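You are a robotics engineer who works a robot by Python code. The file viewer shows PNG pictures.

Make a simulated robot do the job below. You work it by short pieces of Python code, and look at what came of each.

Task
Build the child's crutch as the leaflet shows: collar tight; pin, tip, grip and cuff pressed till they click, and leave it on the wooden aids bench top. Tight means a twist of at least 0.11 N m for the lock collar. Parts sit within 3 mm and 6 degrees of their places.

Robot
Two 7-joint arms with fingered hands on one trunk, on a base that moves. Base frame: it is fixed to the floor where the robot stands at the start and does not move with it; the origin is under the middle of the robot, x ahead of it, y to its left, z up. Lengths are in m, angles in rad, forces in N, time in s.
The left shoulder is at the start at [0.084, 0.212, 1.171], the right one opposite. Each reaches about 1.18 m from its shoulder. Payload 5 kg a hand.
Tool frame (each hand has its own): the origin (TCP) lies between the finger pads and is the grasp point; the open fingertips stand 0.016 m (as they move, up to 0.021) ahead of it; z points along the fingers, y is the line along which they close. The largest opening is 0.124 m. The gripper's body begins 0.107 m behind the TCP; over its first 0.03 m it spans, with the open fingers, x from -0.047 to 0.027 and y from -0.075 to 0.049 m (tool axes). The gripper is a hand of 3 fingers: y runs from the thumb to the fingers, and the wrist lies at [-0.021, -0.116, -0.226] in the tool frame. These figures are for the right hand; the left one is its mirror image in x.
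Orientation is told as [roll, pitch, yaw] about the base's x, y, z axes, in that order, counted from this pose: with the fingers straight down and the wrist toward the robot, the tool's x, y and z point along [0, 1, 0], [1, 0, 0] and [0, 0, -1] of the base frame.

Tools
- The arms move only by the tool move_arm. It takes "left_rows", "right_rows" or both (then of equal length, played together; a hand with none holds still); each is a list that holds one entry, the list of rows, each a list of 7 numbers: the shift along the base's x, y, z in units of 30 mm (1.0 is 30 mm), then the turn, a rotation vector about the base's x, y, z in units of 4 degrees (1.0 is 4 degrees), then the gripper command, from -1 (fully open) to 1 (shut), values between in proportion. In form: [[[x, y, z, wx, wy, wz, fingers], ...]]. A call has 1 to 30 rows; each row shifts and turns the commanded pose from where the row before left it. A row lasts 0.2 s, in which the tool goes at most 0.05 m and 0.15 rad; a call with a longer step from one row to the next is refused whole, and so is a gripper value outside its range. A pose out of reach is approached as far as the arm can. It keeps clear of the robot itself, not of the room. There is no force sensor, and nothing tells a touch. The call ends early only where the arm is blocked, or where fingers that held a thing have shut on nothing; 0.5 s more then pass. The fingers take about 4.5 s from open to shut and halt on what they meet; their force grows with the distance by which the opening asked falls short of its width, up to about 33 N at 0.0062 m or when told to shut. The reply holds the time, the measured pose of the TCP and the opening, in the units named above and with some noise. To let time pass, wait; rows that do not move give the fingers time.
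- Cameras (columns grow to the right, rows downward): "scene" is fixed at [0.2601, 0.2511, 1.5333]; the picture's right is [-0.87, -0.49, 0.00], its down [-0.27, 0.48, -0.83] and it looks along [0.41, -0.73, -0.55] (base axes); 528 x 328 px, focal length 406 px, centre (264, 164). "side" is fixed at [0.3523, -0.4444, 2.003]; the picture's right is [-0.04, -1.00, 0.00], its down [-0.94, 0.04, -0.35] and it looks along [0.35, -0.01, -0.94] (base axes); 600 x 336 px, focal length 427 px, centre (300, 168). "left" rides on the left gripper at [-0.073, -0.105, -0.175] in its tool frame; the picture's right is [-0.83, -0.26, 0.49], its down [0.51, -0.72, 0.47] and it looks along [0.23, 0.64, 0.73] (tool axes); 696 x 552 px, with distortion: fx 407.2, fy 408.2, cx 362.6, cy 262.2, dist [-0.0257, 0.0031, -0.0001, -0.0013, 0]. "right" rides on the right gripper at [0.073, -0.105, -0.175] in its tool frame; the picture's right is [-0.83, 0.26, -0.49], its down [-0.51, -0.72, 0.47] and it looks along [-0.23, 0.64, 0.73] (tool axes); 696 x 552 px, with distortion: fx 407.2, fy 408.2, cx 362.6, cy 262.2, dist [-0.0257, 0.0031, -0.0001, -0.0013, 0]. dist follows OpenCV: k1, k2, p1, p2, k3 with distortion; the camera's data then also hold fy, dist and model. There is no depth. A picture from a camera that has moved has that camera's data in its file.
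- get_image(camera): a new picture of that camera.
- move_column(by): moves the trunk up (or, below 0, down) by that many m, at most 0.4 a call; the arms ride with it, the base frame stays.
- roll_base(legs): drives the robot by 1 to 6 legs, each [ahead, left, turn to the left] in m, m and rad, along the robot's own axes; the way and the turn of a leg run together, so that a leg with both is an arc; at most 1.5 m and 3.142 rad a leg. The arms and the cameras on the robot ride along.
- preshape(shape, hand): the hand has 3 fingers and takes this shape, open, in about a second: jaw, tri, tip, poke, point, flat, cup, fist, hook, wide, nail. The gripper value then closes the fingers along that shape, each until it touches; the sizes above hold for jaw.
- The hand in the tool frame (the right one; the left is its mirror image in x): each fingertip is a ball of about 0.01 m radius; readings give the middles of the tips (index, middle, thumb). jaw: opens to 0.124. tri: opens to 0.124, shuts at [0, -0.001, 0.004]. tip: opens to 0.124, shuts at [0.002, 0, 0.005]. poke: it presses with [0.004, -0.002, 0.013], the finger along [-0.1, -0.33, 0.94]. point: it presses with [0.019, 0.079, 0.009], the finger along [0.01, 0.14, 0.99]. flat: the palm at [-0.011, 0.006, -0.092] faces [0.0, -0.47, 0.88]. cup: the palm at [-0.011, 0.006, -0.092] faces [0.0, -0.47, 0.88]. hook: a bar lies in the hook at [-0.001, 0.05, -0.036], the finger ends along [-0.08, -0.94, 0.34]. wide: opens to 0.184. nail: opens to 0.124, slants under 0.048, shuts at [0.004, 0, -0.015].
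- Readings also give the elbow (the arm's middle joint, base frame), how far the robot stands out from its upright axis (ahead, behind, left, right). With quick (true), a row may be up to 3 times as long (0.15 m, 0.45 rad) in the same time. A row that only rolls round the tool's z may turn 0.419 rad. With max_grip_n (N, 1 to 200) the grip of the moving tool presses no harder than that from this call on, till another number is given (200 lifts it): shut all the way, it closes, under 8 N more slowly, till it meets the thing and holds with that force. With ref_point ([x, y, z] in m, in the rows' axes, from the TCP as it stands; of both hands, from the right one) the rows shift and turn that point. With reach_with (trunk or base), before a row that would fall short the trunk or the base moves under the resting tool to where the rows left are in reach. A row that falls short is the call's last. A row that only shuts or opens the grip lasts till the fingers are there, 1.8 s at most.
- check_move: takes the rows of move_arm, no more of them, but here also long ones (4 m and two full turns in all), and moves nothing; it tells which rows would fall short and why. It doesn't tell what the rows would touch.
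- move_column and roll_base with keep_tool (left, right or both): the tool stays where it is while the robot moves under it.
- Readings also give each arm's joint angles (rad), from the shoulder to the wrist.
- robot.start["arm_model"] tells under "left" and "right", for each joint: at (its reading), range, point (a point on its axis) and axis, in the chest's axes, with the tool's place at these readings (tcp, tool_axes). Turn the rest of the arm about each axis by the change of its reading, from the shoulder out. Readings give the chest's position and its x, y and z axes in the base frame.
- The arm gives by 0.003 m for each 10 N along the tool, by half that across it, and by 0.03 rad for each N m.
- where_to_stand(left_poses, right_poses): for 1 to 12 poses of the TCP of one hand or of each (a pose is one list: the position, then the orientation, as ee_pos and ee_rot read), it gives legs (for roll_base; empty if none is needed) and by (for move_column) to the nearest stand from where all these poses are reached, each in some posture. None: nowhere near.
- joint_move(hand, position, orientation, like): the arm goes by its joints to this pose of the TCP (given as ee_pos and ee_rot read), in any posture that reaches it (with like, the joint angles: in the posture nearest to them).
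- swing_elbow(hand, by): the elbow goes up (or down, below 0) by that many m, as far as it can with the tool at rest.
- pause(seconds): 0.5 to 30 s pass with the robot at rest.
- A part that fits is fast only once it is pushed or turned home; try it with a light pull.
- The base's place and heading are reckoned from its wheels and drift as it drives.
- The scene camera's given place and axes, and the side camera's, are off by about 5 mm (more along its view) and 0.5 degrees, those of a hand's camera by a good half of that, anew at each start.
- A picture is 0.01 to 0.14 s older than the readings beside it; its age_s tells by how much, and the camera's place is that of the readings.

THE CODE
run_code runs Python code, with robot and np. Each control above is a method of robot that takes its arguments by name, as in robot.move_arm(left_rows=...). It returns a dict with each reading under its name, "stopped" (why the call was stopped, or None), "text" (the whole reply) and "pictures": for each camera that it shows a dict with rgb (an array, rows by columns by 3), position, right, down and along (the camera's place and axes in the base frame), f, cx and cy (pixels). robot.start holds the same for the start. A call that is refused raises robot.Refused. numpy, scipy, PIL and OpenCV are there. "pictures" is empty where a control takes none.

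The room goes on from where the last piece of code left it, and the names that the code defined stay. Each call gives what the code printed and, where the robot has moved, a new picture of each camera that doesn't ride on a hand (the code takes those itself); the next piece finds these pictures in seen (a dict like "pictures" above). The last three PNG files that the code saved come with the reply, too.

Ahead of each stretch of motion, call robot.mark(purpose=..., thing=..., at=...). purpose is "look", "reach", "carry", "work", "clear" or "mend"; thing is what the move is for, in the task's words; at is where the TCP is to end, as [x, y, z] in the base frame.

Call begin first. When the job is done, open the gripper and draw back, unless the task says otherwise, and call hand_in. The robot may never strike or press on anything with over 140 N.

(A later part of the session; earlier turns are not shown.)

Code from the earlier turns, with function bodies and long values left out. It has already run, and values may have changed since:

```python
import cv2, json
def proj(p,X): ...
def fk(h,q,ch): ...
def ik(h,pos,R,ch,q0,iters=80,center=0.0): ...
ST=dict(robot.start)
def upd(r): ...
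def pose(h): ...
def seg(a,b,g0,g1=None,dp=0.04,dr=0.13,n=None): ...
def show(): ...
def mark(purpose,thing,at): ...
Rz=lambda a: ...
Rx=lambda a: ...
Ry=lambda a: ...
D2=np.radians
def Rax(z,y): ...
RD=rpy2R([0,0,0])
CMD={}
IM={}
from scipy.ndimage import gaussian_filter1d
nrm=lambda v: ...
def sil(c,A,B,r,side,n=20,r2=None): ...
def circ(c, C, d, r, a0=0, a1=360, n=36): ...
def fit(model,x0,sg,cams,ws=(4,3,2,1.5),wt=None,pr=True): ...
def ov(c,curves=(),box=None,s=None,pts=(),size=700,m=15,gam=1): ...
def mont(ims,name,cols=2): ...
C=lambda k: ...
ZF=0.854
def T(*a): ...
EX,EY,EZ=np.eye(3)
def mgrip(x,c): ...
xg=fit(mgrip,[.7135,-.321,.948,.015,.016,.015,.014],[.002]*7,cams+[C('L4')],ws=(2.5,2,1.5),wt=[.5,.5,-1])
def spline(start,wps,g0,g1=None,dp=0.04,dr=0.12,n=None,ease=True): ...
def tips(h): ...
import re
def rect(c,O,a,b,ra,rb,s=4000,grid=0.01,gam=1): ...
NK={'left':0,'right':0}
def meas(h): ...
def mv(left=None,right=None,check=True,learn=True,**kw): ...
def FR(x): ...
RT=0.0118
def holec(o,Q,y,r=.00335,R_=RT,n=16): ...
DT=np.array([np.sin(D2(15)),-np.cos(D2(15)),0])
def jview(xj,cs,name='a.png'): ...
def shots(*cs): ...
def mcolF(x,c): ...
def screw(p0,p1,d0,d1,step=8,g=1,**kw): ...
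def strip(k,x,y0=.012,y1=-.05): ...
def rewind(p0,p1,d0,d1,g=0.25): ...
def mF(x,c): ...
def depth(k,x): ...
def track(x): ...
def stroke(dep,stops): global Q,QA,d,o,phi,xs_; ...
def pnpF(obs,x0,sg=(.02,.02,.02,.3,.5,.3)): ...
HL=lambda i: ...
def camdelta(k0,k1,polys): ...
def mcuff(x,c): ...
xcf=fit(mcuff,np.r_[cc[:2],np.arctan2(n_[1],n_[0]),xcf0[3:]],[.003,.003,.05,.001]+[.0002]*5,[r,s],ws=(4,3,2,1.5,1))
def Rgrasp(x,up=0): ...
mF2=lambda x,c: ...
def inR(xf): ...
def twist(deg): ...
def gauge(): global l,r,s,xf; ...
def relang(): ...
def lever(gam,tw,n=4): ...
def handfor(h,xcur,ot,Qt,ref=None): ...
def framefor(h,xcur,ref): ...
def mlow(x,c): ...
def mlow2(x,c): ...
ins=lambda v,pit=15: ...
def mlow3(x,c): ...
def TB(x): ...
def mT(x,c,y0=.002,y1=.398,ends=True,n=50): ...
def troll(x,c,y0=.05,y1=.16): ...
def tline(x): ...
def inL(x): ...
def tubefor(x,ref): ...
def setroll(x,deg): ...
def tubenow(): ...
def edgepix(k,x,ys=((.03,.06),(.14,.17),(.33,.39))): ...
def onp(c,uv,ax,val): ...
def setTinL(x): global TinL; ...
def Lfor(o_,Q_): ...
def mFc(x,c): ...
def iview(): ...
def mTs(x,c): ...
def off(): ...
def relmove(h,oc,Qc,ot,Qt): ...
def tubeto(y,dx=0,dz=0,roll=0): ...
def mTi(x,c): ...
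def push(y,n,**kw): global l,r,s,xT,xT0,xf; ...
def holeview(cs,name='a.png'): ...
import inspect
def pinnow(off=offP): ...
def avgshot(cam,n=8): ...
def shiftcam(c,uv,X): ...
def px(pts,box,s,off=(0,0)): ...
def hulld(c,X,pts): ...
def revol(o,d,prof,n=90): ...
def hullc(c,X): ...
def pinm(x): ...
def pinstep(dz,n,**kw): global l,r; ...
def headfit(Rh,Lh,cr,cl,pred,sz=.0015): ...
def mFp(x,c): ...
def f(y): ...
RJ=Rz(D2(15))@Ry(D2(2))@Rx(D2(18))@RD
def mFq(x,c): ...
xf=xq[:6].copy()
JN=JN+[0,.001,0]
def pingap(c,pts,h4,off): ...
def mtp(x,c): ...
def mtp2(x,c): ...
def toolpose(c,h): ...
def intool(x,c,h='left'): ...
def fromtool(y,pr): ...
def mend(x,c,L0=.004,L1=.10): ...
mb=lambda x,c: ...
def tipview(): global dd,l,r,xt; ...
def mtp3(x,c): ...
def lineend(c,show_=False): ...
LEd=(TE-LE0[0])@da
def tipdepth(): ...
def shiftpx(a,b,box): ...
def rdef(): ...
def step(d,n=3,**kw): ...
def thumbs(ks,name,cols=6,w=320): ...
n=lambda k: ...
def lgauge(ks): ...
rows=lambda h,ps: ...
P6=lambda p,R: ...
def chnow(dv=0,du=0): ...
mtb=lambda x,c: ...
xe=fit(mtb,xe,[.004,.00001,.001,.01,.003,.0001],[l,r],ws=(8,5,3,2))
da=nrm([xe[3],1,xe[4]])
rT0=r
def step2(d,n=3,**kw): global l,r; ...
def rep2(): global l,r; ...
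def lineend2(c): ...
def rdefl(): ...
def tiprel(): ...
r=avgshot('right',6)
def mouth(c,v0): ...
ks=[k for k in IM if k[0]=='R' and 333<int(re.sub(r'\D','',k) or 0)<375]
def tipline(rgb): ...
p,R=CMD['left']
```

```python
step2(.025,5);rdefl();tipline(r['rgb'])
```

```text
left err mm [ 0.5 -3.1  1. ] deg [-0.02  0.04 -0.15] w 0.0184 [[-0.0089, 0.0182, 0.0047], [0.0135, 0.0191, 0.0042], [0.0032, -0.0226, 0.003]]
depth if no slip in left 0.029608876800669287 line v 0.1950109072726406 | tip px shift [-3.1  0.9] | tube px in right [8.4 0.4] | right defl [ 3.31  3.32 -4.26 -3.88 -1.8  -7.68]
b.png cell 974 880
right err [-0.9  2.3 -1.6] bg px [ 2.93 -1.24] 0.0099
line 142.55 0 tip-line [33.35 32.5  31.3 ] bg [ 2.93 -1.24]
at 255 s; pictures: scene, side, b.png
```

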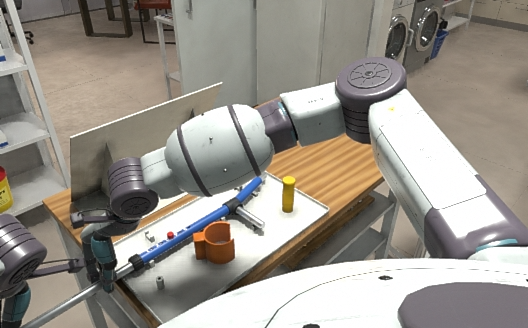

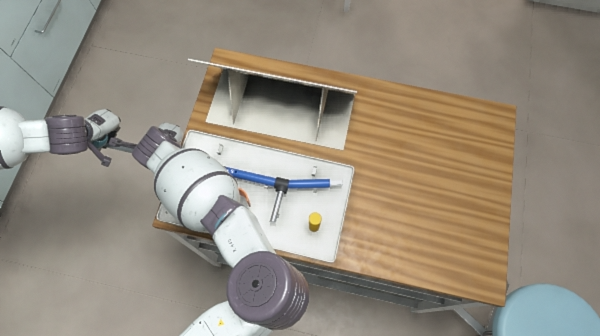

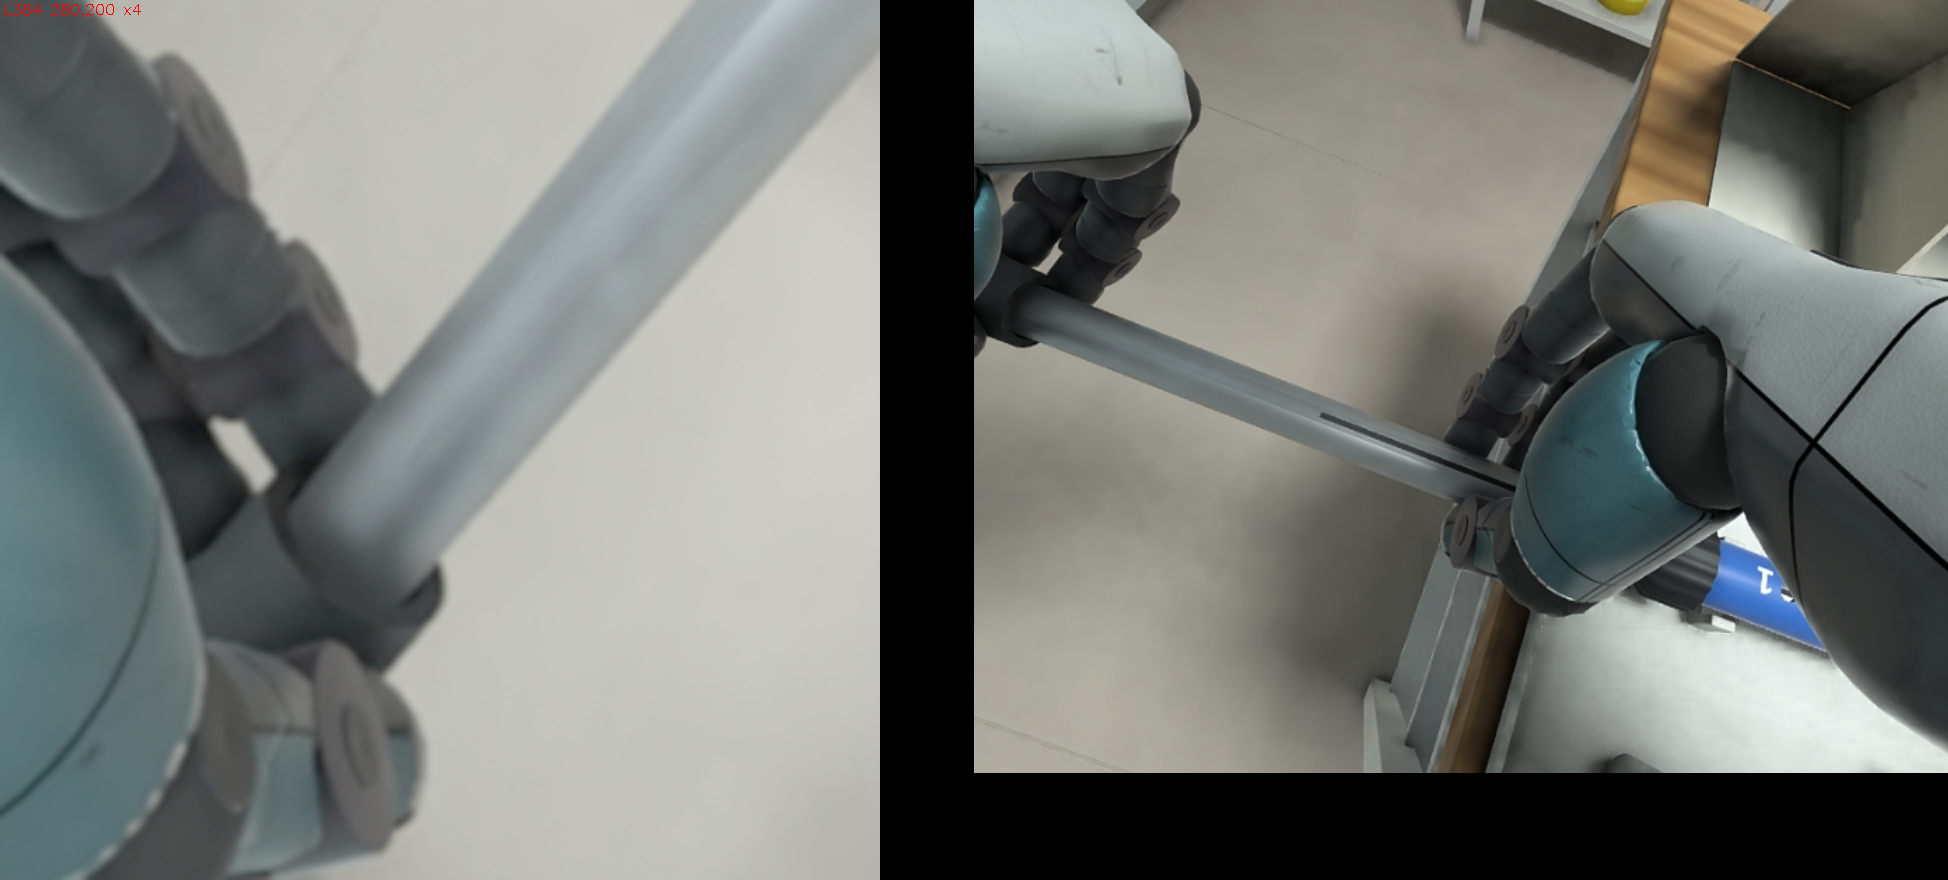

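```python
qr=np.array(ST['right_joint angles']);ql=np.array(ST['left_joint angles'])
def track(h,q,poses,ch,start):
    out=[];cur=start
    for tp in poses:
        for pp_,RR,_ in seg(cur,(np.array(tp[0]),tp[1]),1,dp=.08,dr=.3): q,e,mg,pts=ik(h,pp_,RR,ch,q,iters=30,center=.05)
        cur=(np.array(tp[0]),tp[1]);out.append((round(mg,2) if e<2e-3 else -round(e,3)))
    return out,q
Rgi=Ry(D2(14))@Rax(EX,-EY);print(Rgi)
Rcp=Rz(D2(59.5))@Rx(D2(-22))@RD;Rci=Rz(D2(15))@Rx(D2(60))@RD
for bu in (0,-.06):
 for bv in (-.04,-.12,-.2):
    ch=chnow(bv-.21,bu);sh=np.array([bu,bv-.21,0])
    Ls=(pose('left')[0]+sh,pose('left')[1]);Rs_=(pose('right')[0]+sh,pose('right')[1])
    a,q1=track('left',ql,[((.713,-.32,1.0),Rz(D2(-45))@RD),((.713,-.32,.94),Rz(D2(-45))@RD),((.68,-.3,1.0),Rz(D2(-45))@RD),((.59,-.212,.935),Rgi),((.70,-.212,.91),Rgi),((.6,.1,1.0),Rz(D2(-20))@Rx(D2(-30))@RD),((.812,-.26,.88),Rz(D2(15))@RD)],ch,Ls)
    b,q2=track('right',qr,[((.85,-.5,1.0),RJ),((.81,-.245,.88),RJ),((.74,-.06,.95),Rcp),((.74,-.06,.895),Rcp),((.86,-.45,.93),Rci),((.85,-.38,.92),Rci)],ch,Rs_)
    print(bu,bv,a,q1.round(1),b,q2.round(1))
print(ST.keys())
```

```text
[[ 0.2419  0.      0.9703]
 [ 0.     -1.      0.    ]
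 [ 0.9703  0.     -0.2419]]
0 -0.04 [np.float64(0.57), np.float64(0.58), np.float64(0.62), np.float64(0.13), np.float64(0.34), np.float64(0.19), np.float64(0.36)] [ 2.   0.1 -1.5  1.5  0.8 -1.6  1.6] [np.float64(0.53), np.float64(0.3), np.float64(0.05), np.float64(0.06), np.float64(0.0), np.float64(0.0)] [-1.1  2.1  1.4  1.3  2.8 -0.9 -0.3]
0 -0.12 [np.float64(0.69), np.float64(0.68), np.float64(0.58), np.float64(0.01), np.float64(0.25), np.float64(0.25), np.float64(0.36)] [ 2.   0.2 -1.5  1.6  0.8 -1.6  1.6] [np.float64(0.5), np.float64(0.19), np.float64(-0.013), np.float64(-0.007), np.float64(0.01), np.float64(0.0)] [-1.1  2.1  1.4  1.4  2.8 -0.7 -0.3]
0 -0.2 [np.float64(0.58), np.float64(0.58), np.float64(0.48), np.float64(-0.028), np.float64(0.18), np.float64(0.34), np.float64(0.37)] [ 1.9  0.4 -1.5  1.7  0.8 -1.6  1.6] [np.float64(0.44), np.float64(0.08), np.float64(-0.121), np.float64(-0.069), np.float64(0.0), np.float64(0.0)] [-1.2  2.2  1.4  1.5  2.7 -0.6 -0.2]
-0.06 -0.04 [np.float64(0.55), np.float64(0.55), np.float64(0.6), np.float64(0.23), np.float64(0.47), np.float64(0.34), np.float64(0.42)] [ 2.   0.  -1.5  1.3  0.7 -1.6  1.5] [np.float64(0.42), np.float64(0.24), np.float64(0.02), np.float64(0.02), np.float64(-0.005), np.float64(0.0)] [-1.2  2.2  1.4  1.   2.9 -1.  -0.4]
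-0.06 -0.12 [np.float64(0.71), np.float64(0.71), np.float64(0.73), np.float64(0.12), np.float64(0.38), np.float64(0.39), np.float64(0.44)] [ 2.   0.2 -1.5  1.4  0.8 -1.6  1.5] [np.float64(0.39), np.float64(0.13), np.float64(-0.041), np.float64(-0.044), np.float64(0.0), np.float64(0.0)] [-1.2  2.2  1.4  1.2  2.8 -0.8 -0.3]
-0.06 -0.2 [np.float64(0.74), np.float64(0.74), np.float64(0.63), np.float64(0.05), np.float64(0.31), np.float64(0.48), np.float64(0.45)] [ 1.9  0.3 -1.5  1.6  0.8 -1.6  1.5] [np.float64(0.33), np.float64(0.02), np.float64(-0.146), np.float64(-0.091), np.float64(0.0), np.float64(0.0)] [-1.2  2.3  1.4  1.3  2.8 -0.7 -0.2]
dict_keys(['stopped', 'text', 't', 'left_ee_pos', 'left_ee_rot', 'left_gripper_width', 'left_shape', 'left_fingertips', 'left_joint angles', 'left_elbow', 'right_ee_pos', 'right_ee_rot', 'right_gripper_width', 'right_shape', 'right_fingertips', 'right_joint angles', 'right_elbow', 'trunk travel left (down, up)', 'robot x, y, heading', 'stands out', 'chest position', 'chest axes', 'pictures', 'arm_model', "left joints allow a turn about the tool's z of", "right joints allow a turn about the tool's z of", 'stopped in row 4 (left hand)'])
at 255 s; pictures: none, as the robot has not moved
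```

```python
qf=qr.copy();qf[0]+=np.pi;qf[1]=np.pi-qf[1];qf[2]-=np.pi
for bu in (0,-.04):
 for bv in (-.04,-.10,-.16):
    ch=chnow(bv-.21,bu);sh=np.array([bu,bv-.21,0]);Rs_=(pose('right')[0]+sh,pose('right')[1])
    b,q2=track('right',qf,[((.85,-.5,1.0),RJ),((.81,-.245,.88),RJ),((.74,-.06,.95),Rcp),((.74,-.06,.895),Rcp),((.86,-.45,.93),Rci),((.85,-.38,.92),Rci)],ch,Rs_)
    print(bu,bv,[float(x) for x in b],q2.round(2),fk('right',q2,ch)[2][3].round(2))
ch=chnow(-.29,0)
for ps,pe in (((.8,-.16,1.05),(.8,-.55,1.05)),((.8,-.16,1.05),(.7,-.7,1.05)),((.75,-.4,1.05),(.75,-.55,1.05))):
    qa=ik('right',np.array(ps),RJ,ch,qr,center=.05)[0];qb=ik('right',np.array(pe),RJ,ch,qf,center=.1)[0];print(qa.round(2),qb.round(2))
    print(np.array([fk('right',qa+(qb-qa)*s_,ch)[0] for s_ in np.linspace(0,1,9)]).round(2).tolist())
```

```text
0 -0.04 [0.9, 0.72, 0.44, 0.45, 0.63, 0.71] [ 1.38  0.93 -0.69  1.27  2.15 -1.1   0.01] [ 0.35 -0.63  0.99]
0 -0.1 [0.93, 0.7, 0.49, 0.49, 0.66, 0.76] [ 1.39  0.92 -0.73  1.37  2.11 -1.    0.1 ] [ 0.36 -0.68  0.98]
0 -0.16 [0.88, 0.7, 0.55, 0.56, 0.71, 0.82] [ 1.4   0.88 -0.78  1.45  2.04 -0.92  0.19] [ 0.37 -0.73  0.98]
-0.04 -0.04 [0.88, 0.84, 0.54, 0.55, 0.7, 0.77] [ 1.46  0.84 -0.67  1.11  2.09 -1.17 -0.02] [ 0.35 -0.6   0.98]
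-0.04 -0.1 [0.93, 0.82, 0.59, 0.6, 0.72, 0.81] [ 1.44  0.82 -0.71  1.22  2.06 -1.08  0.07] [ 0.35 -0.65  0.98]
-0.04 -0.16 [0.89, 0.82, 0.65, 0.66, 0.76, 0.86] [ 1.45  0.79 -0.75  1.31  2.   -0.99  0.15] [ 0.36 -0.7   0.97]
[-0.58  2.35  1.19  1.84  1.59 -0.8   0.93] [ 2.22  1.26 -1.5   1.51  1.88 -1.11  0.06]
[[0.8, -0.16, 1.05], [0.82, -0.36, 1.11], [0.79, -0.54, 1.16], [0.74, -0.67, 1.16], [0.69, -0.74, 1.12], [0.69, -0.74, 1.06], [0.72, -0.69, 1.02], [0.76, -0.62, 1.02], [0.8, -0.55, 1.05]]
[-0.58  2.35  1.19  1.84  1.59 -0.8   0.93] [ 2.25  1.48 -1.51  1.46  2.   -1.23 -0.22]
[[0.8, -0.16, 1.05], [0.82, -0.35, 1.11], [0.79, -0.53, 1.17], [0.73, -0.67, 1.19], [0.66, -0.76, 1.17], [0.63, -0.8, 1.11], [0.64, -0.78, 1.06], [0.66, -0.74, 1.04], [0.7, -0.7, 1.05]]
[-0.49  1.92  1.12  1.86  1.81 -0.89  0.42] [ 2.23  1.36 -1.51  1.65  1.87 -1.11  0.1 ]
[[0.75, -0.4, 1.05], [0.74, -0.49, 1.07], [0.71, -0.57, 1.08], [0.69, -0.62, 1.07], [0.68, -0.64, 1.05], [0.69, -0.63, 1.03], [0.71, -0.61, 1.02], [0.73, -0.57, 1.03], [0.75, -0.55, 1.05]]
at 255 s; pictures: none, as the robot has not moved
```

```python
p,R=CMD['left'];p=p-da*.005;pr,Rr=CMD['right']
mark('clear','tip',[.76,.22,1.02])
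mv([(p,R,1),(p,R,1),(p,R,.15),(p,R,.15)],[(pr,Rr,1),(pr,Rr,1),(pr,Rr,.4),(pr,Rr,.4)],learn=False,max_grip_n=3)
for h in NK: CMD[h]=meas(h);NK[h]=1
r,l=shots('right','left')
mont([cv2.resize(c['rgb'],None,fx=1.4,fy=1.4) for c in (l,r)],'b.png')
```

```text
left err mm [ 0.4 -0.8 -0.3] deg [-0.01 -0.01 -0.04] w 0.0529 [[-0.009, 0.0364, 0.0055], [0.0153, 0.0366, 0.0054], [-0.0001, -0.0366, 0.0048]]
right err mm [ 0.1 -0.2 -1.1] deg [ 0.06  0.04 -0.21] w 0.0376 [[0.0093, 0.0282, 0.0046], [-0.0149, 0.0294, 0.0053], [0.0009, -0.03, 0.0036]]
b.png cell 974 773
at 257 s; pictures: scene, side, b.png
```

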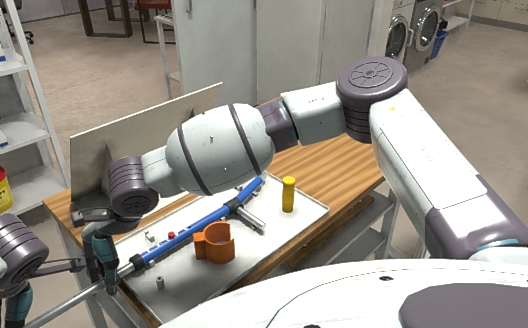

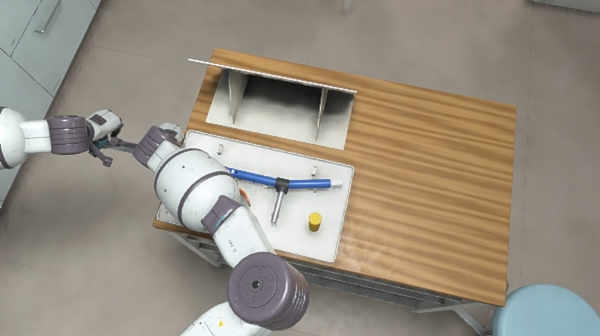

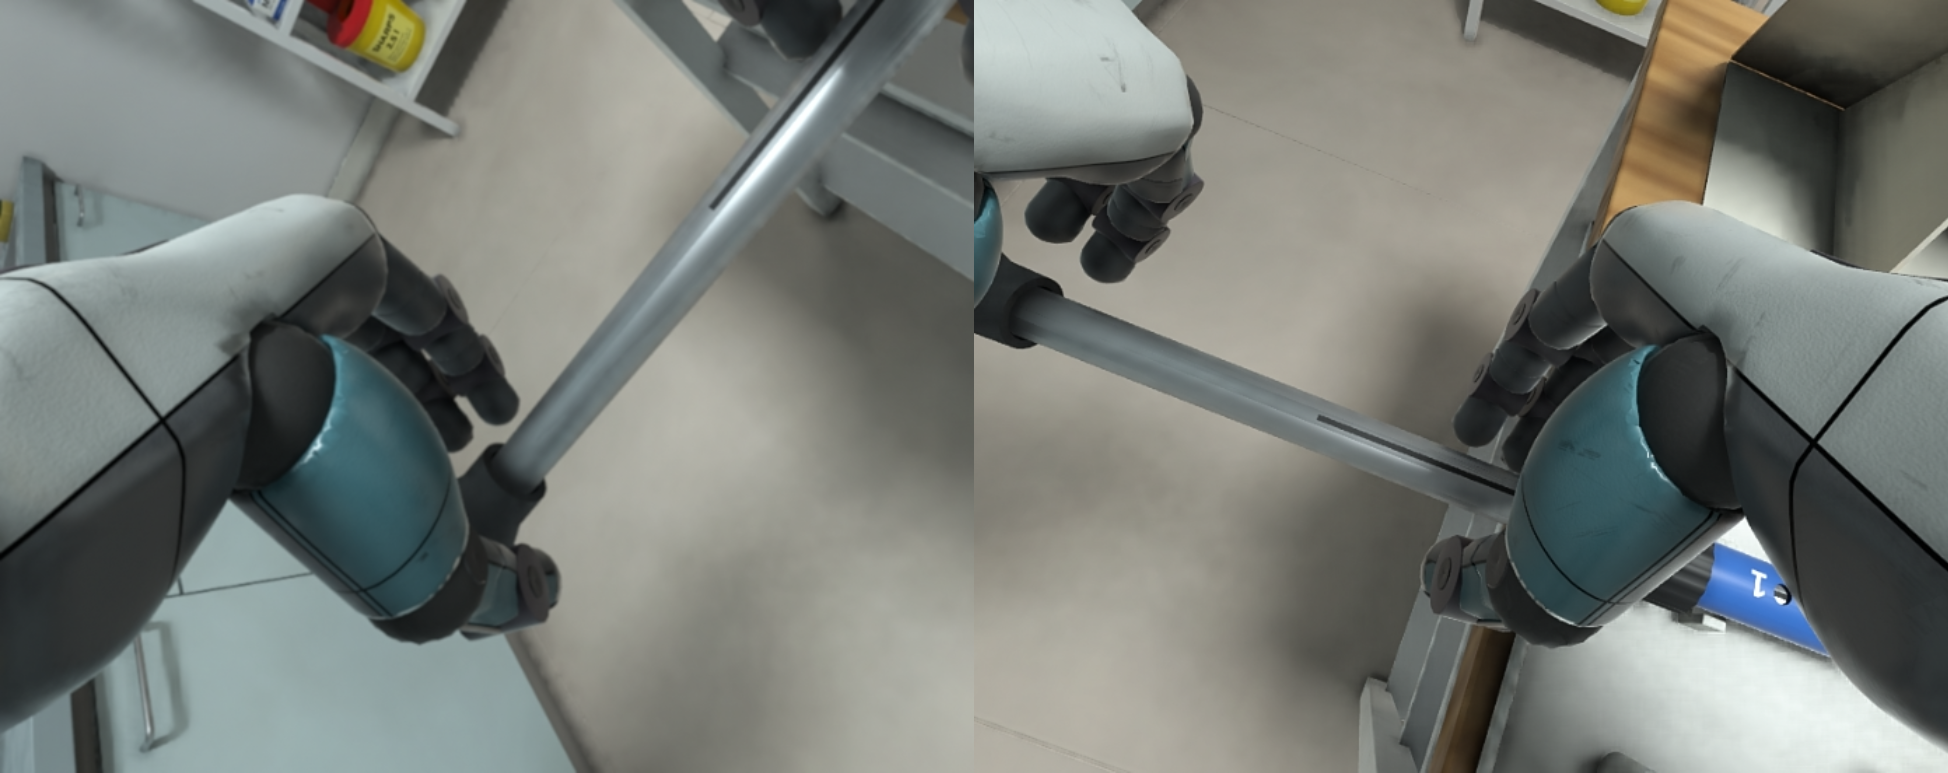

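```python
p,R=CMD['left'];pr,Rr=CMD['right']
RG=Rz(D2(-50))@Ry(D2(-2.5))@RD
lp=spline((p,R),[(p-R[:,2]*.04,R),(np.array([.79,.31,1.03]),Rz(D2(-25))@RD)],.15,.1,n=8)
rp=spline((pr,Rr),[(pr-Rr[:,2]*.04,Rr),(np.array([.82,.0,1.06]),RJ)],.4,.25,n=8)
mv(lp,rp)
mark('reach','grip',[.713,-.32,.94])
res=upd(robot.roll_base(legs=[[-.04,-.29,0]]));show()
for h in NK: CMD[h]=meas(h);NK[h]=1
r,l,s,dd=shots('right','left','scene','side')
mont([cv2.resize(c['rgb'],None,fx=1.4,fy=1.4) for c in (l,r)],'b.png')
qr=np.array(ST['right_joint angles']);qf=qr.copy();qf[0]+=np.pi;qf[1]=np.pi-qf[1];qf[2]-=np.pi
ch=chnow();pe=np.array([.78,-.62,1.04]);qb=ik('right',pe,RJ,ch,qf,center=.1)[0];print(qr,qb)
print(np.array([fk('right',qr+(qb-qr)*s_,ch)[0] for s_ in np.linspace(0,1,9)]).round(2).tolist())
```

```text
left err mm [-0.9 -0.3 -0.1] deg [-0.15 -0.08 -0.11] w 0.0555 [[-0.0082, 0.0375, 0.0044], [0.015, 0.0381, 0.0052], [-0.0004, -0.0378, 0.0041]]
right err mm [-1.9  0.9  0.5] deg [-0.06  0.02  0.07] w 0.0453 [[0.0093, 0.0329, 0.0049], [-0.0165, 0.0332, 0.0047], [-0.0007, -0.0336, 0.0036]]
t 262.1 stopped None base [-0.036, -0.0765, -0.272] chest [0.0301, -0.0926, 1.1836]
left [0.75   0.0141 1.0306] [ -0.2  -0.1 -25.4] w 0.0555 q [2.36, 0.845, -1.688, 1.922, 1.318, -1.068, 0.749] elb [0.4144 0.4571 1.248 ]
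right [ 0.7754 -0.2966  1.0602] [17.9  2.2 14.5] w 0.0453 q [-0.642, 2.161, 1.279, 1.754, 1.724, -0.885, 0.6] elb [ 0.3367 -0.6781  1.2684]
b.png cell 974 773
[-0.642  2.161  1.279  1.754  1.724 -0.885  0.6  ] [ 2.1625  1.2102 -1.4517  1.3044  1.933  -1.1648 -0.1267]
[[0.77, -0.3, 1.06], [0.77, -0.47, 1.11], [0.73, -0.62, 1.14], [0.68, -0.73, 1.12], [0.65, -0.78, 1.08], [0.65, -0.78, 1.03], [0.69, -0.73, 1.0], [0.74, -0.67, 1.0], [0.78, -0.62, 1.04]]
at 262 s; pictures: scene, side, b.png
```

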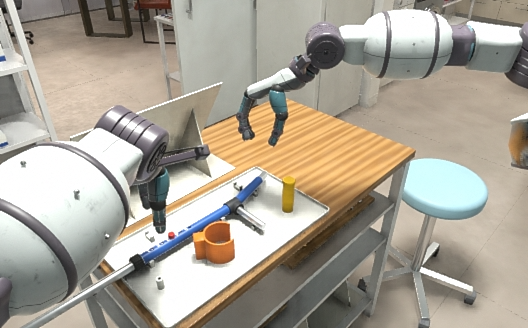

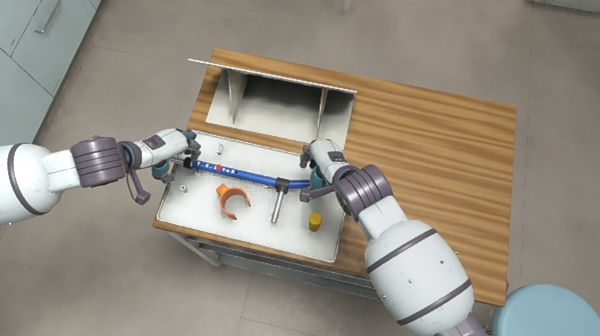

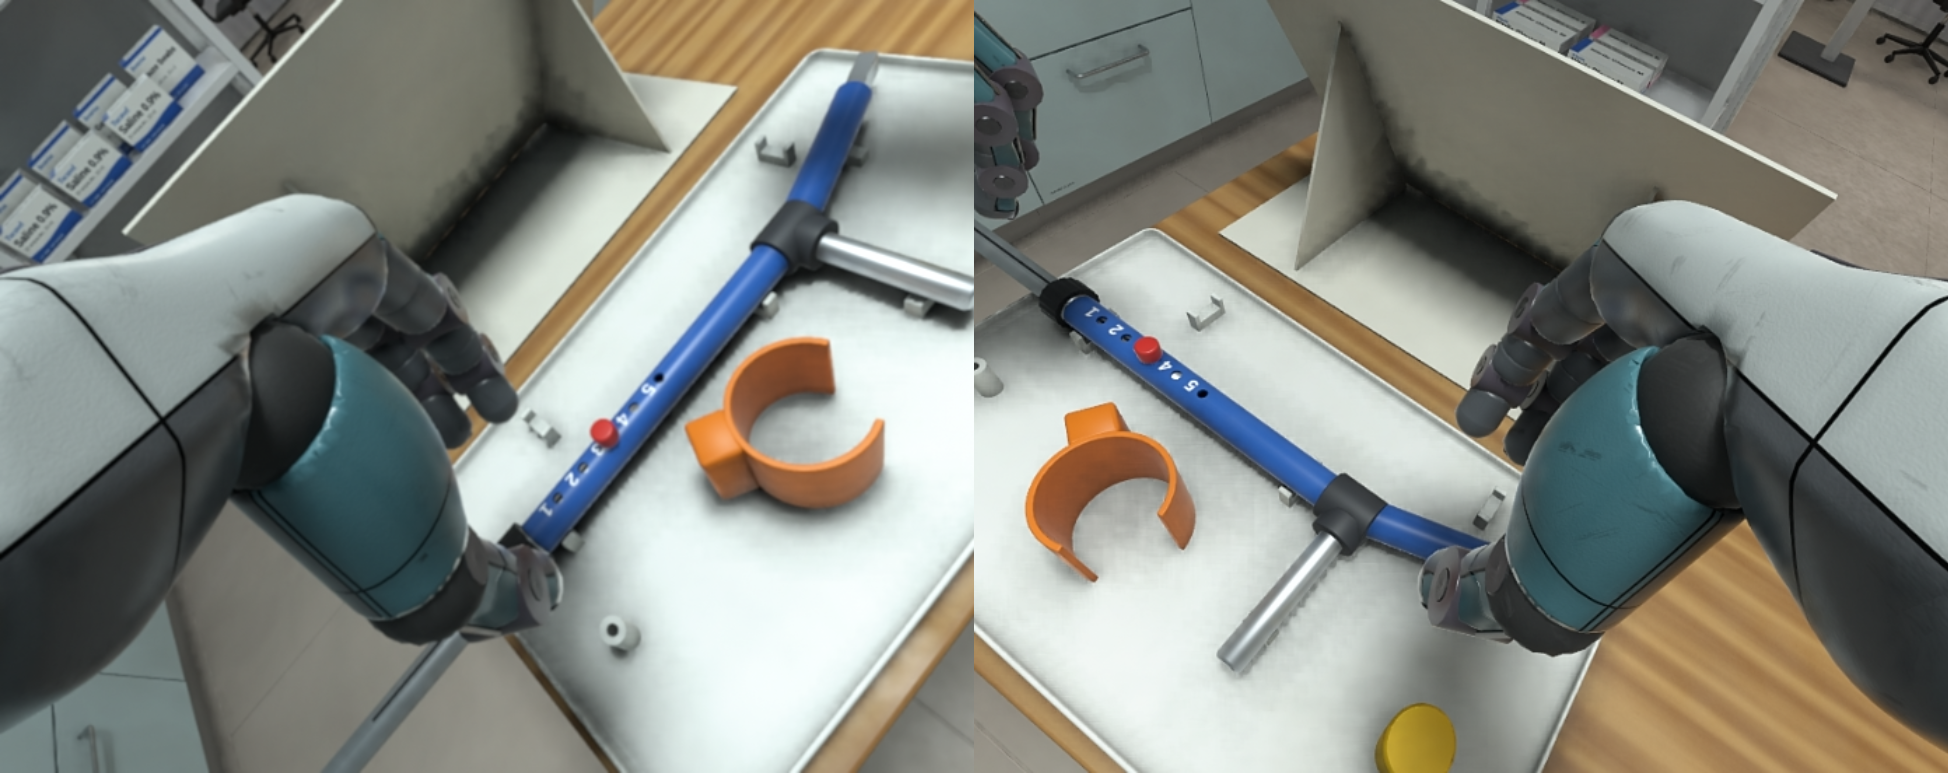

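```python
rG,lG,sG,dG=r,l,s,dd;print(r['key'])
mark('clear','frame',pe)
v=P6(pe,RJ)
res=upd(robot.joint_move(hand='right',position=v[:3],orientation=v[3:],like=[float(x) for x in qb]));show()
for h in NK: CMD[h]=meas(h);NK[h]=1
r=avgshot('right',2)
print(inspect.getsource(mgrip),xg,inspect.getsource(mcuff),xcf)
mont([ov(c,mgrip(xg,c),box=(0,0,696,552),s=1.4) for c in (r,rG)],'b.png')
```

```text
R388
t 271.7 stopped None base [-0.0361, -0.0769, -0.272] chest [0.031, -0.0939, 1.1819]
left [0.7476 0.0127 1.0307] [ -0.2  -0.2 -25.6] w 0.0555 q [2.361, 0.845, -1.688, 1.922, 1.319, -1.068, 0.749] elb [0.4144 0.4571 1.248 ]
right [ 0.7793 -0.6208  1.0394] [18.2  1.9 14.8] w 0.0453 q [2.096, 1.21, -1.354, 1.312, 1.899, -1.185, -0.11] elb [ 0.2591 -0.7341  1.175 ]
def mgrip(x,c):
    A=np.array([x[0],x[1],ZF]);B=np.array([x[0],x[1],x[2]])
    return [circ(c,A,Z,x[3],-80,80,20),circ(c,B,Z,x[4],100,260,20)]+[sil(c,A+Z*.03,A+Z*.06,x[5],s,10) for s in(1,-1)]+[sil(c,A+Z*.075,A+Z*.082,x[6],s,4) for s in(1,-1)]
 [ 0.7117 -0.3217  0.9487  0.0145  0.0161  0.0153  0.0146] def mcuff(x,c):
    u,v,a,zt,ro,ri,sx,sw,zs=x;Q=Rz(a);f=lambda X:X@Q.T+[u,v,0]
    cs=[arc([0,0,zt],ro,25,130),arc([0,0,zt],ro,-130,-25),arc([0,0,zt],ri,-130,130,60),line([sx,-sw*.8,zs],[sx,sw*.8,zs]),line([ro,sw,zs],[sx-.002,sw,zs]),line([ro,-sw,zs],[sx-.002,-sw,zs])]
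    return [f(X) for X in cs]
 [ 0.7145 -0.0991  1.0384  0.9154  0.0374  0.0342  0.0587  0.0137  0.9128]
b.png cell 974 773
at 272 s; pictures: scene, side, b.png
```

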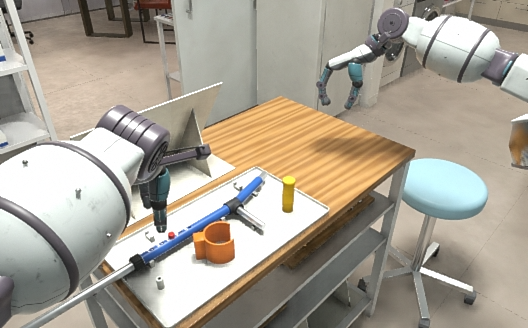

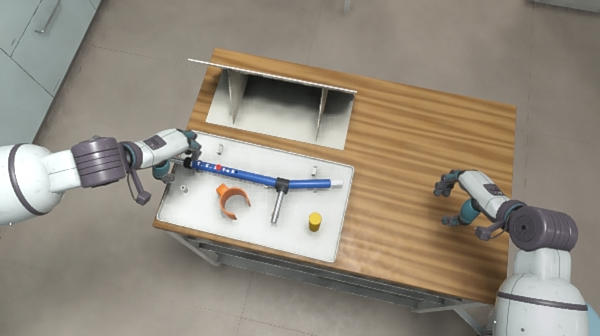

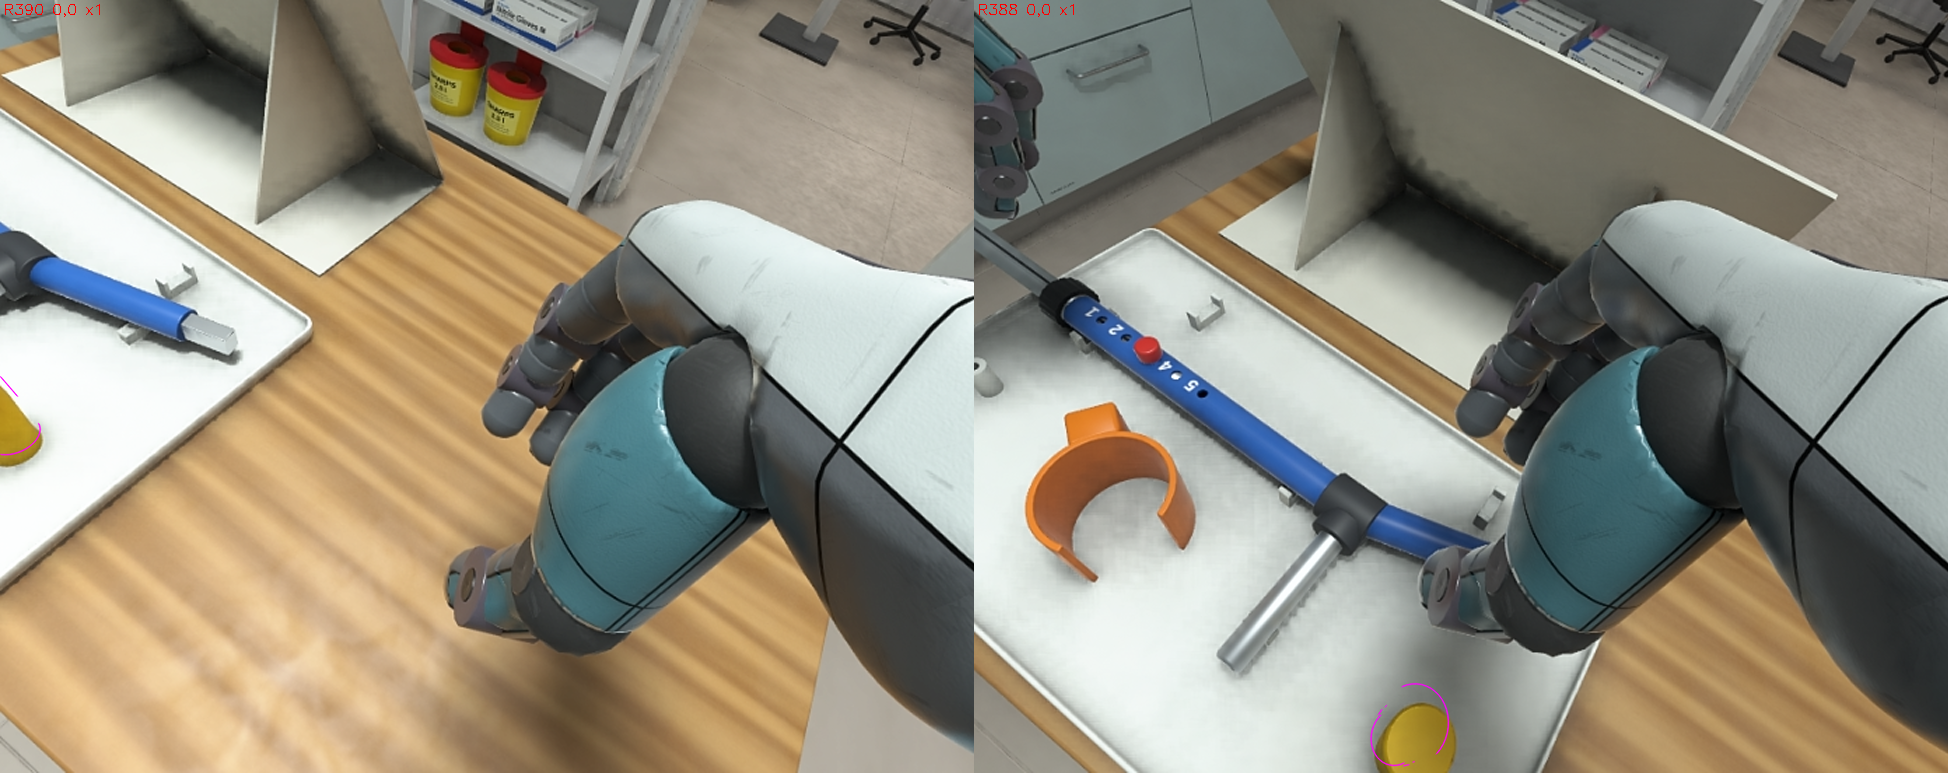

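```python
def mg2(x,c):
    A=np.array([x[0],x[1],ZF]);B=np.array([x[0],x[1],.948])
    return [circ(c,B,EZ,.0161,0,360,40)] if c is rG else [circ(c,A,EZ,.0146,-80,80,20),sil(c,A+EZ*.01,A+EZ*.05,.015,1,10),sil(c,A+EZ*.01,A+EZ*.05,.015,-1,10)]
xg2=fit(mg2,[.7075,-.3265],[.004,.004],[rG,r],ws=(8,5,3,2))
def mFr(x,c):
    o,Q=FR(x);f=lambda y:o+Q[:,1]*y;g=lambda v:o+Q@v
    top=[sil(c,g(JN+DT*.025),g(JN+DT*(.05 if c is rG else .125)),RT,s_,12) for s_ in(1,-1)]
    if c is r: return top
    return top+[sil(c,f(-.108),f(-.225),RT,s_,30) for s_ in(1,-1)]+[sil(c,f(-.04),f(-.08),RT,s_,10) for s_ in(1,-1)]+[holec(o,Q,-.0453-.025*i) for i in (0,1,3,4)]+[sil(c,g(JN-EX*.03),g(JN-EX*.105),.009,s_,20) for s_ in(1,-1)]
xf=fit(mFr,xf+[-.004,-.003,0,0,0,-.007],[.006,.006,.0007,.003,.03,.02],[rG,lG,r],ws=(10,7,5,3,2,1.5));print(np.degrees(xf[3:]))
xcf=fit(mcuff,xcf+np.r_[-.002,-.001,np.zeros(7)],[.005,.005,.05,.001,.0005,.0005,.0005,.0005,.001],[rG,lG],ws=(7,5,3,2,1.5))
c=C('L8');c6=C('L54')
mont([ov(rG,mg2(xg2,rG)+mFr(xf,rG)+mcuff(xcf,rG),box=(0,190,400,552),s=2.4),ov(lG,mFr(xf,lG)+mcuff(xcf,lG),box=(340,20,696,410),s=2.2),ov(r,mg2(xg2,r)+mFr(xf,r),box=(0,150,240,350),s=4),rect(c,[.7105,-.3225,ZF],nrm(np.cross(np.array([.7105,-.3225,.9])-c['position'],EZ)),-EZ,(-.03,.03),(-.11,.01),s=7000,grid=.005)],'a.png')
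```

```text
fit [ 0.7073 -0.3294] sd(e-3) [0.17 0.18] n 55 med 0.43
fit [ 0.8081  0.0616  0.8784 -0.0081  0.0256 -0.034 ] sd(e-3) [0.18 0.11 0.3  1.77 5.66 1.11] n 376 med 0.58
[-0.4651  1.4686 -1.9484]
fit [ 0.7162 -0.1084  1.0357  0.9168  0.0357  0.0354  0.0589  0.0133  0.9128] sd(e-3) [0.08 0.09 4.99 0.12 0.06 0.07 0.2  0.21 0.38] n 312 med 0.38
a.png cell 960 869
at 272 s; pictures: a.png
```

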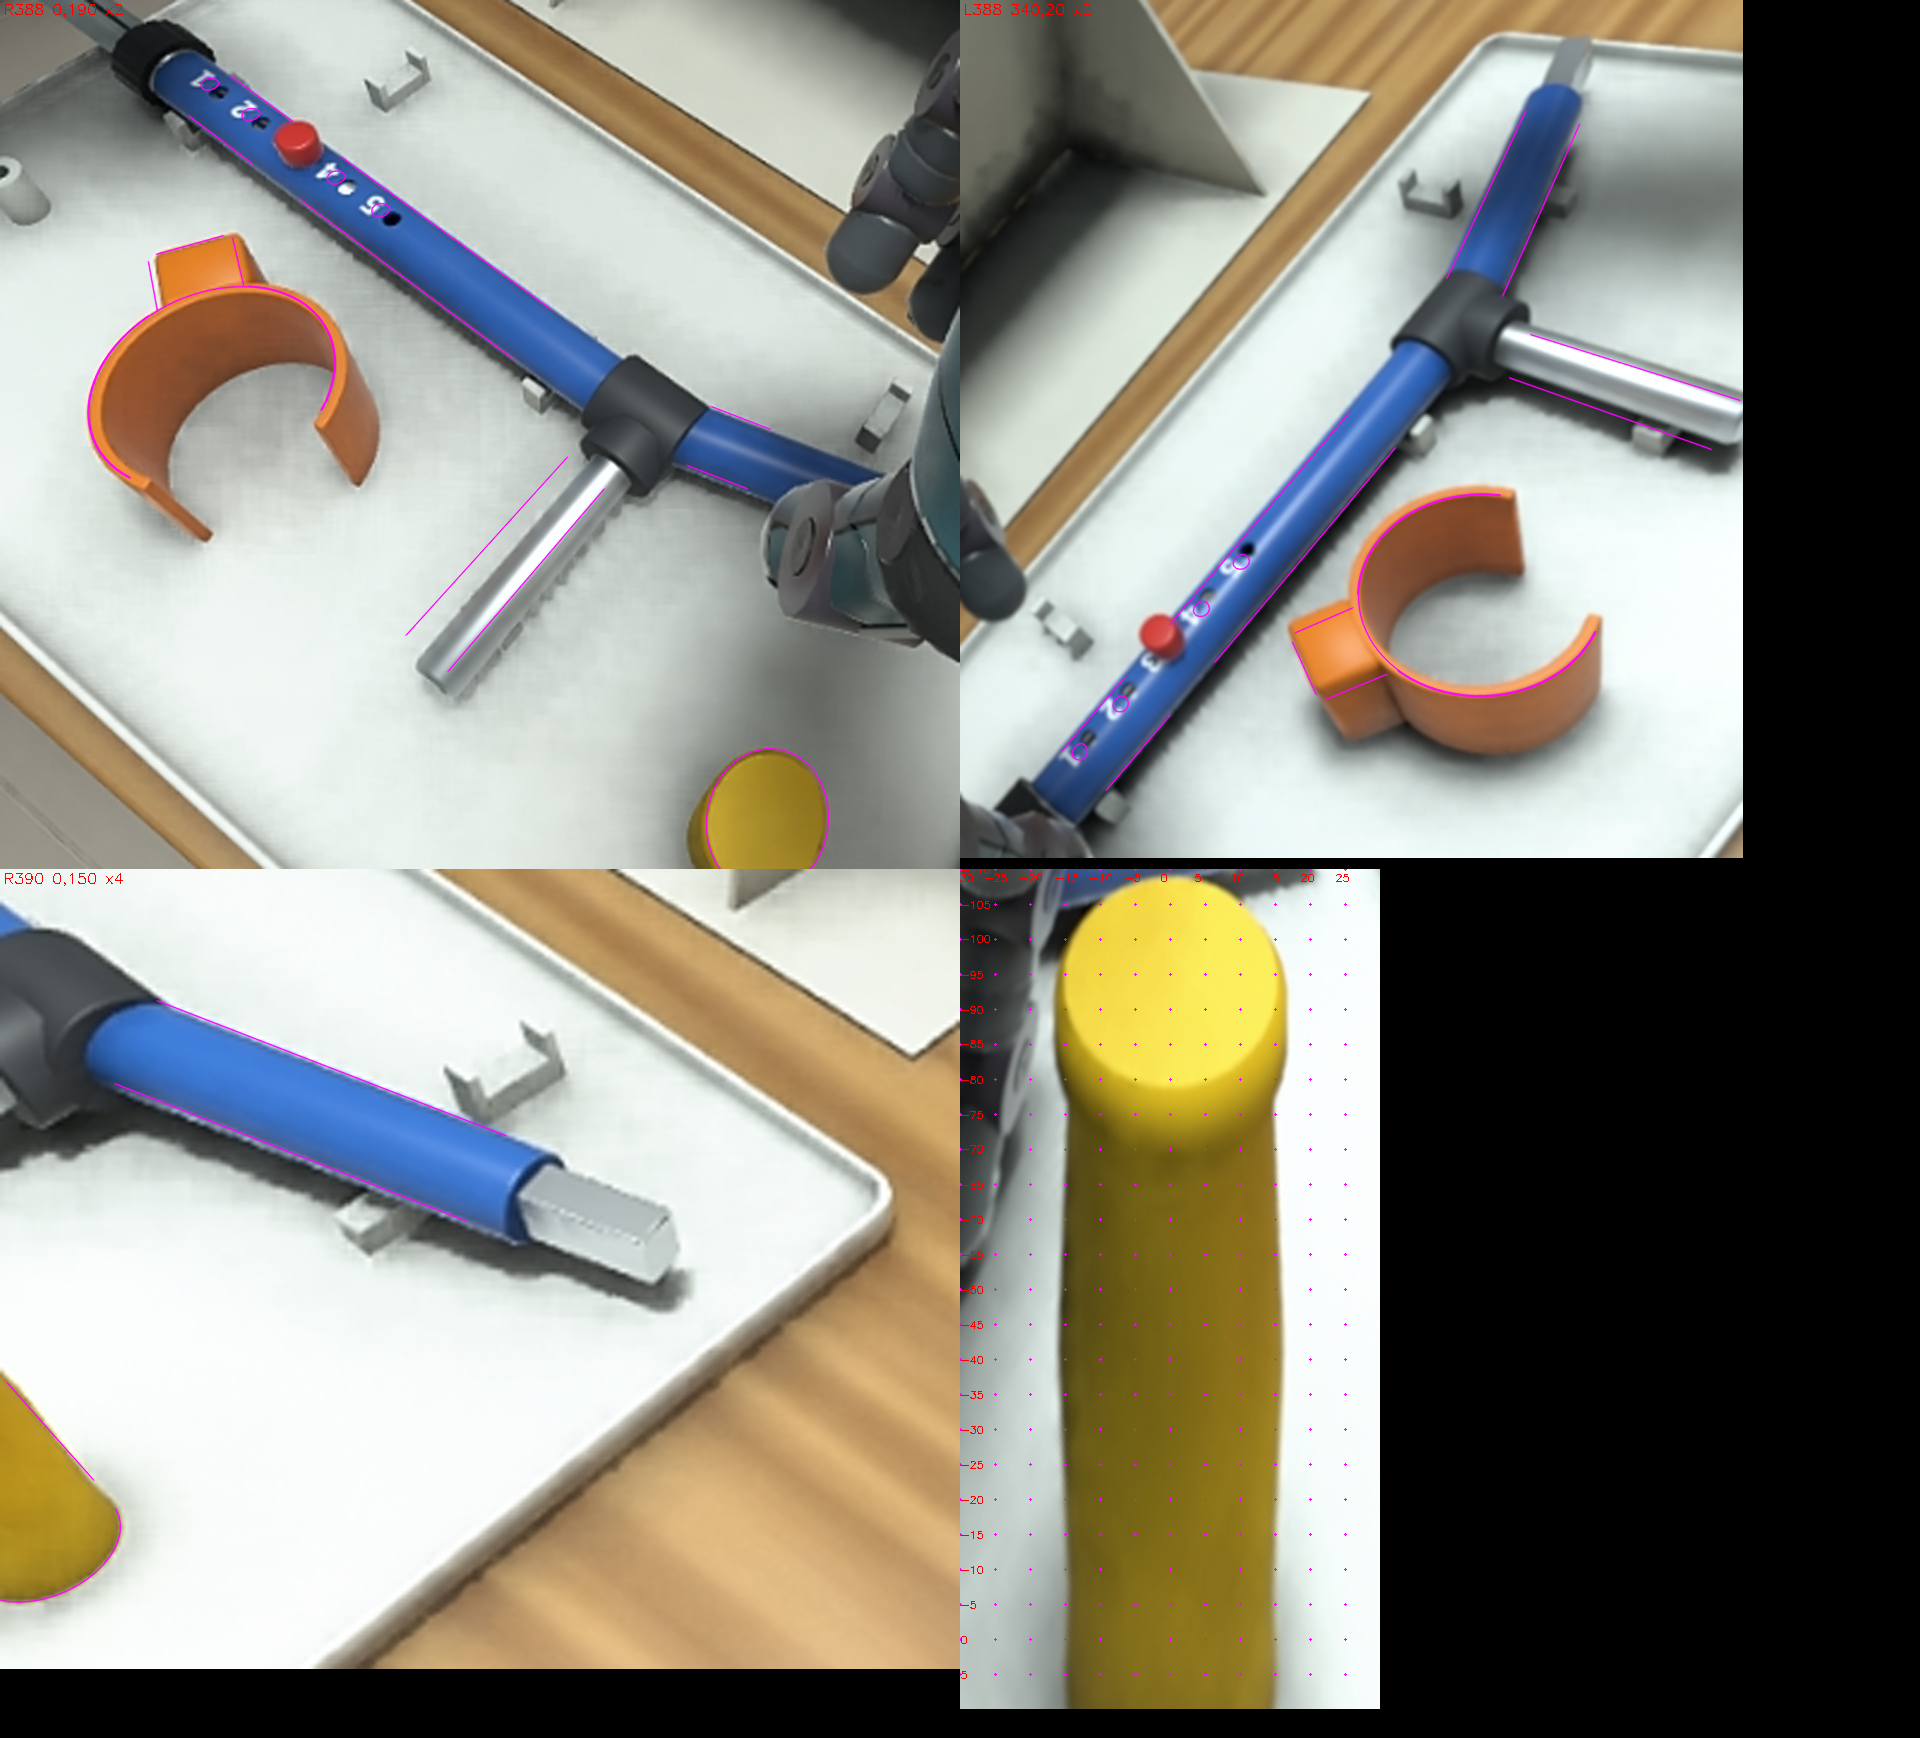

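```python
rH=r
xf=fit(mFr,xf+[0,-.007,0,0,0,.005],[.006,.006,.0007,.003,.03,.02],[rG,lG,r],ws=(6,5,3,2,1.5));print(np.degrees(xf[3:]))
xcf=fit(mcuff,[.7165,-.110,1.02,.9154,.0374,.0342,.0587,.0137,.9128],[.003,.003,.05,.001,.0002,.0002,.0005,.0005,.001],[rG,lG],ws=(2.5,2,1.5))
GP=np.array([xg2[0],xg2[1],ZF]);pgp=GP+[0,0,.077]-RG@np.array([.003,.0005,.0045]);print(pgp)
mark('reach','grip',pgp)
mv(spline(CMD['left'],[(pgp+[0,.04,.075],RG),(pgp+[0,0,.045],RG)],.1,.15,dp=.04),None)
l=avgshot('left',3);r=avgshot('right',2)
def mg3(x,c):
    A=np.array([x[0],x[1],ZF]);B=np.array([x[0],x[1],.9485])
    return [circ(c,B,EZ,.0155,0,360,40),circ(c,A,EZ,.0146,-80,80,20),sil(c,A+EZ*.01,A+EZ*.043,.0146,1,10,.016),sil(c,A+EZ*.01,A+EZ*.043,.0146,-1,10,.016)]
mont([ov(rG,mFr(xf,rG)+mcuff(xcf,rG),box=(0,190,400,552),s=2.4),ov(l,mg3(xg2,l),size=900,pts=list(tips('left')))],'a.png')
```

```text
fit [ 0.8074  0.0556  0.8786 -0.0023 -0.0085 -0.0267] sd(e-3) [0.15 0.09 0.25 1.53 4.35 0.93] n 432 med 0.33
[-0.1332 -0.4889 -1.5277]
fit [ 0.7173 -0.1098  1.0104  0.9165  0.0375  0.034   0.0591  0.0135  0.9151] sd(e-3) [0.08 0.08 2.87 0.12 0.06 0.07 0.2  0.11 0.31] n 341 med 0.48
[ 0.7046 -0.3308  0.9355]
left err mm [ 1.3  0.6 -0. ] deg [ 0.05 -0.13  0.09] w 0.0537 [[-0.0091, 0.0362, 0.0051], [0.0151, 0.0358, 0.0053], [-0.0004, -0.0378, 0.0041]]
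a.png cell 960 869
at 275 s; pictures: scene, side, a.png
```

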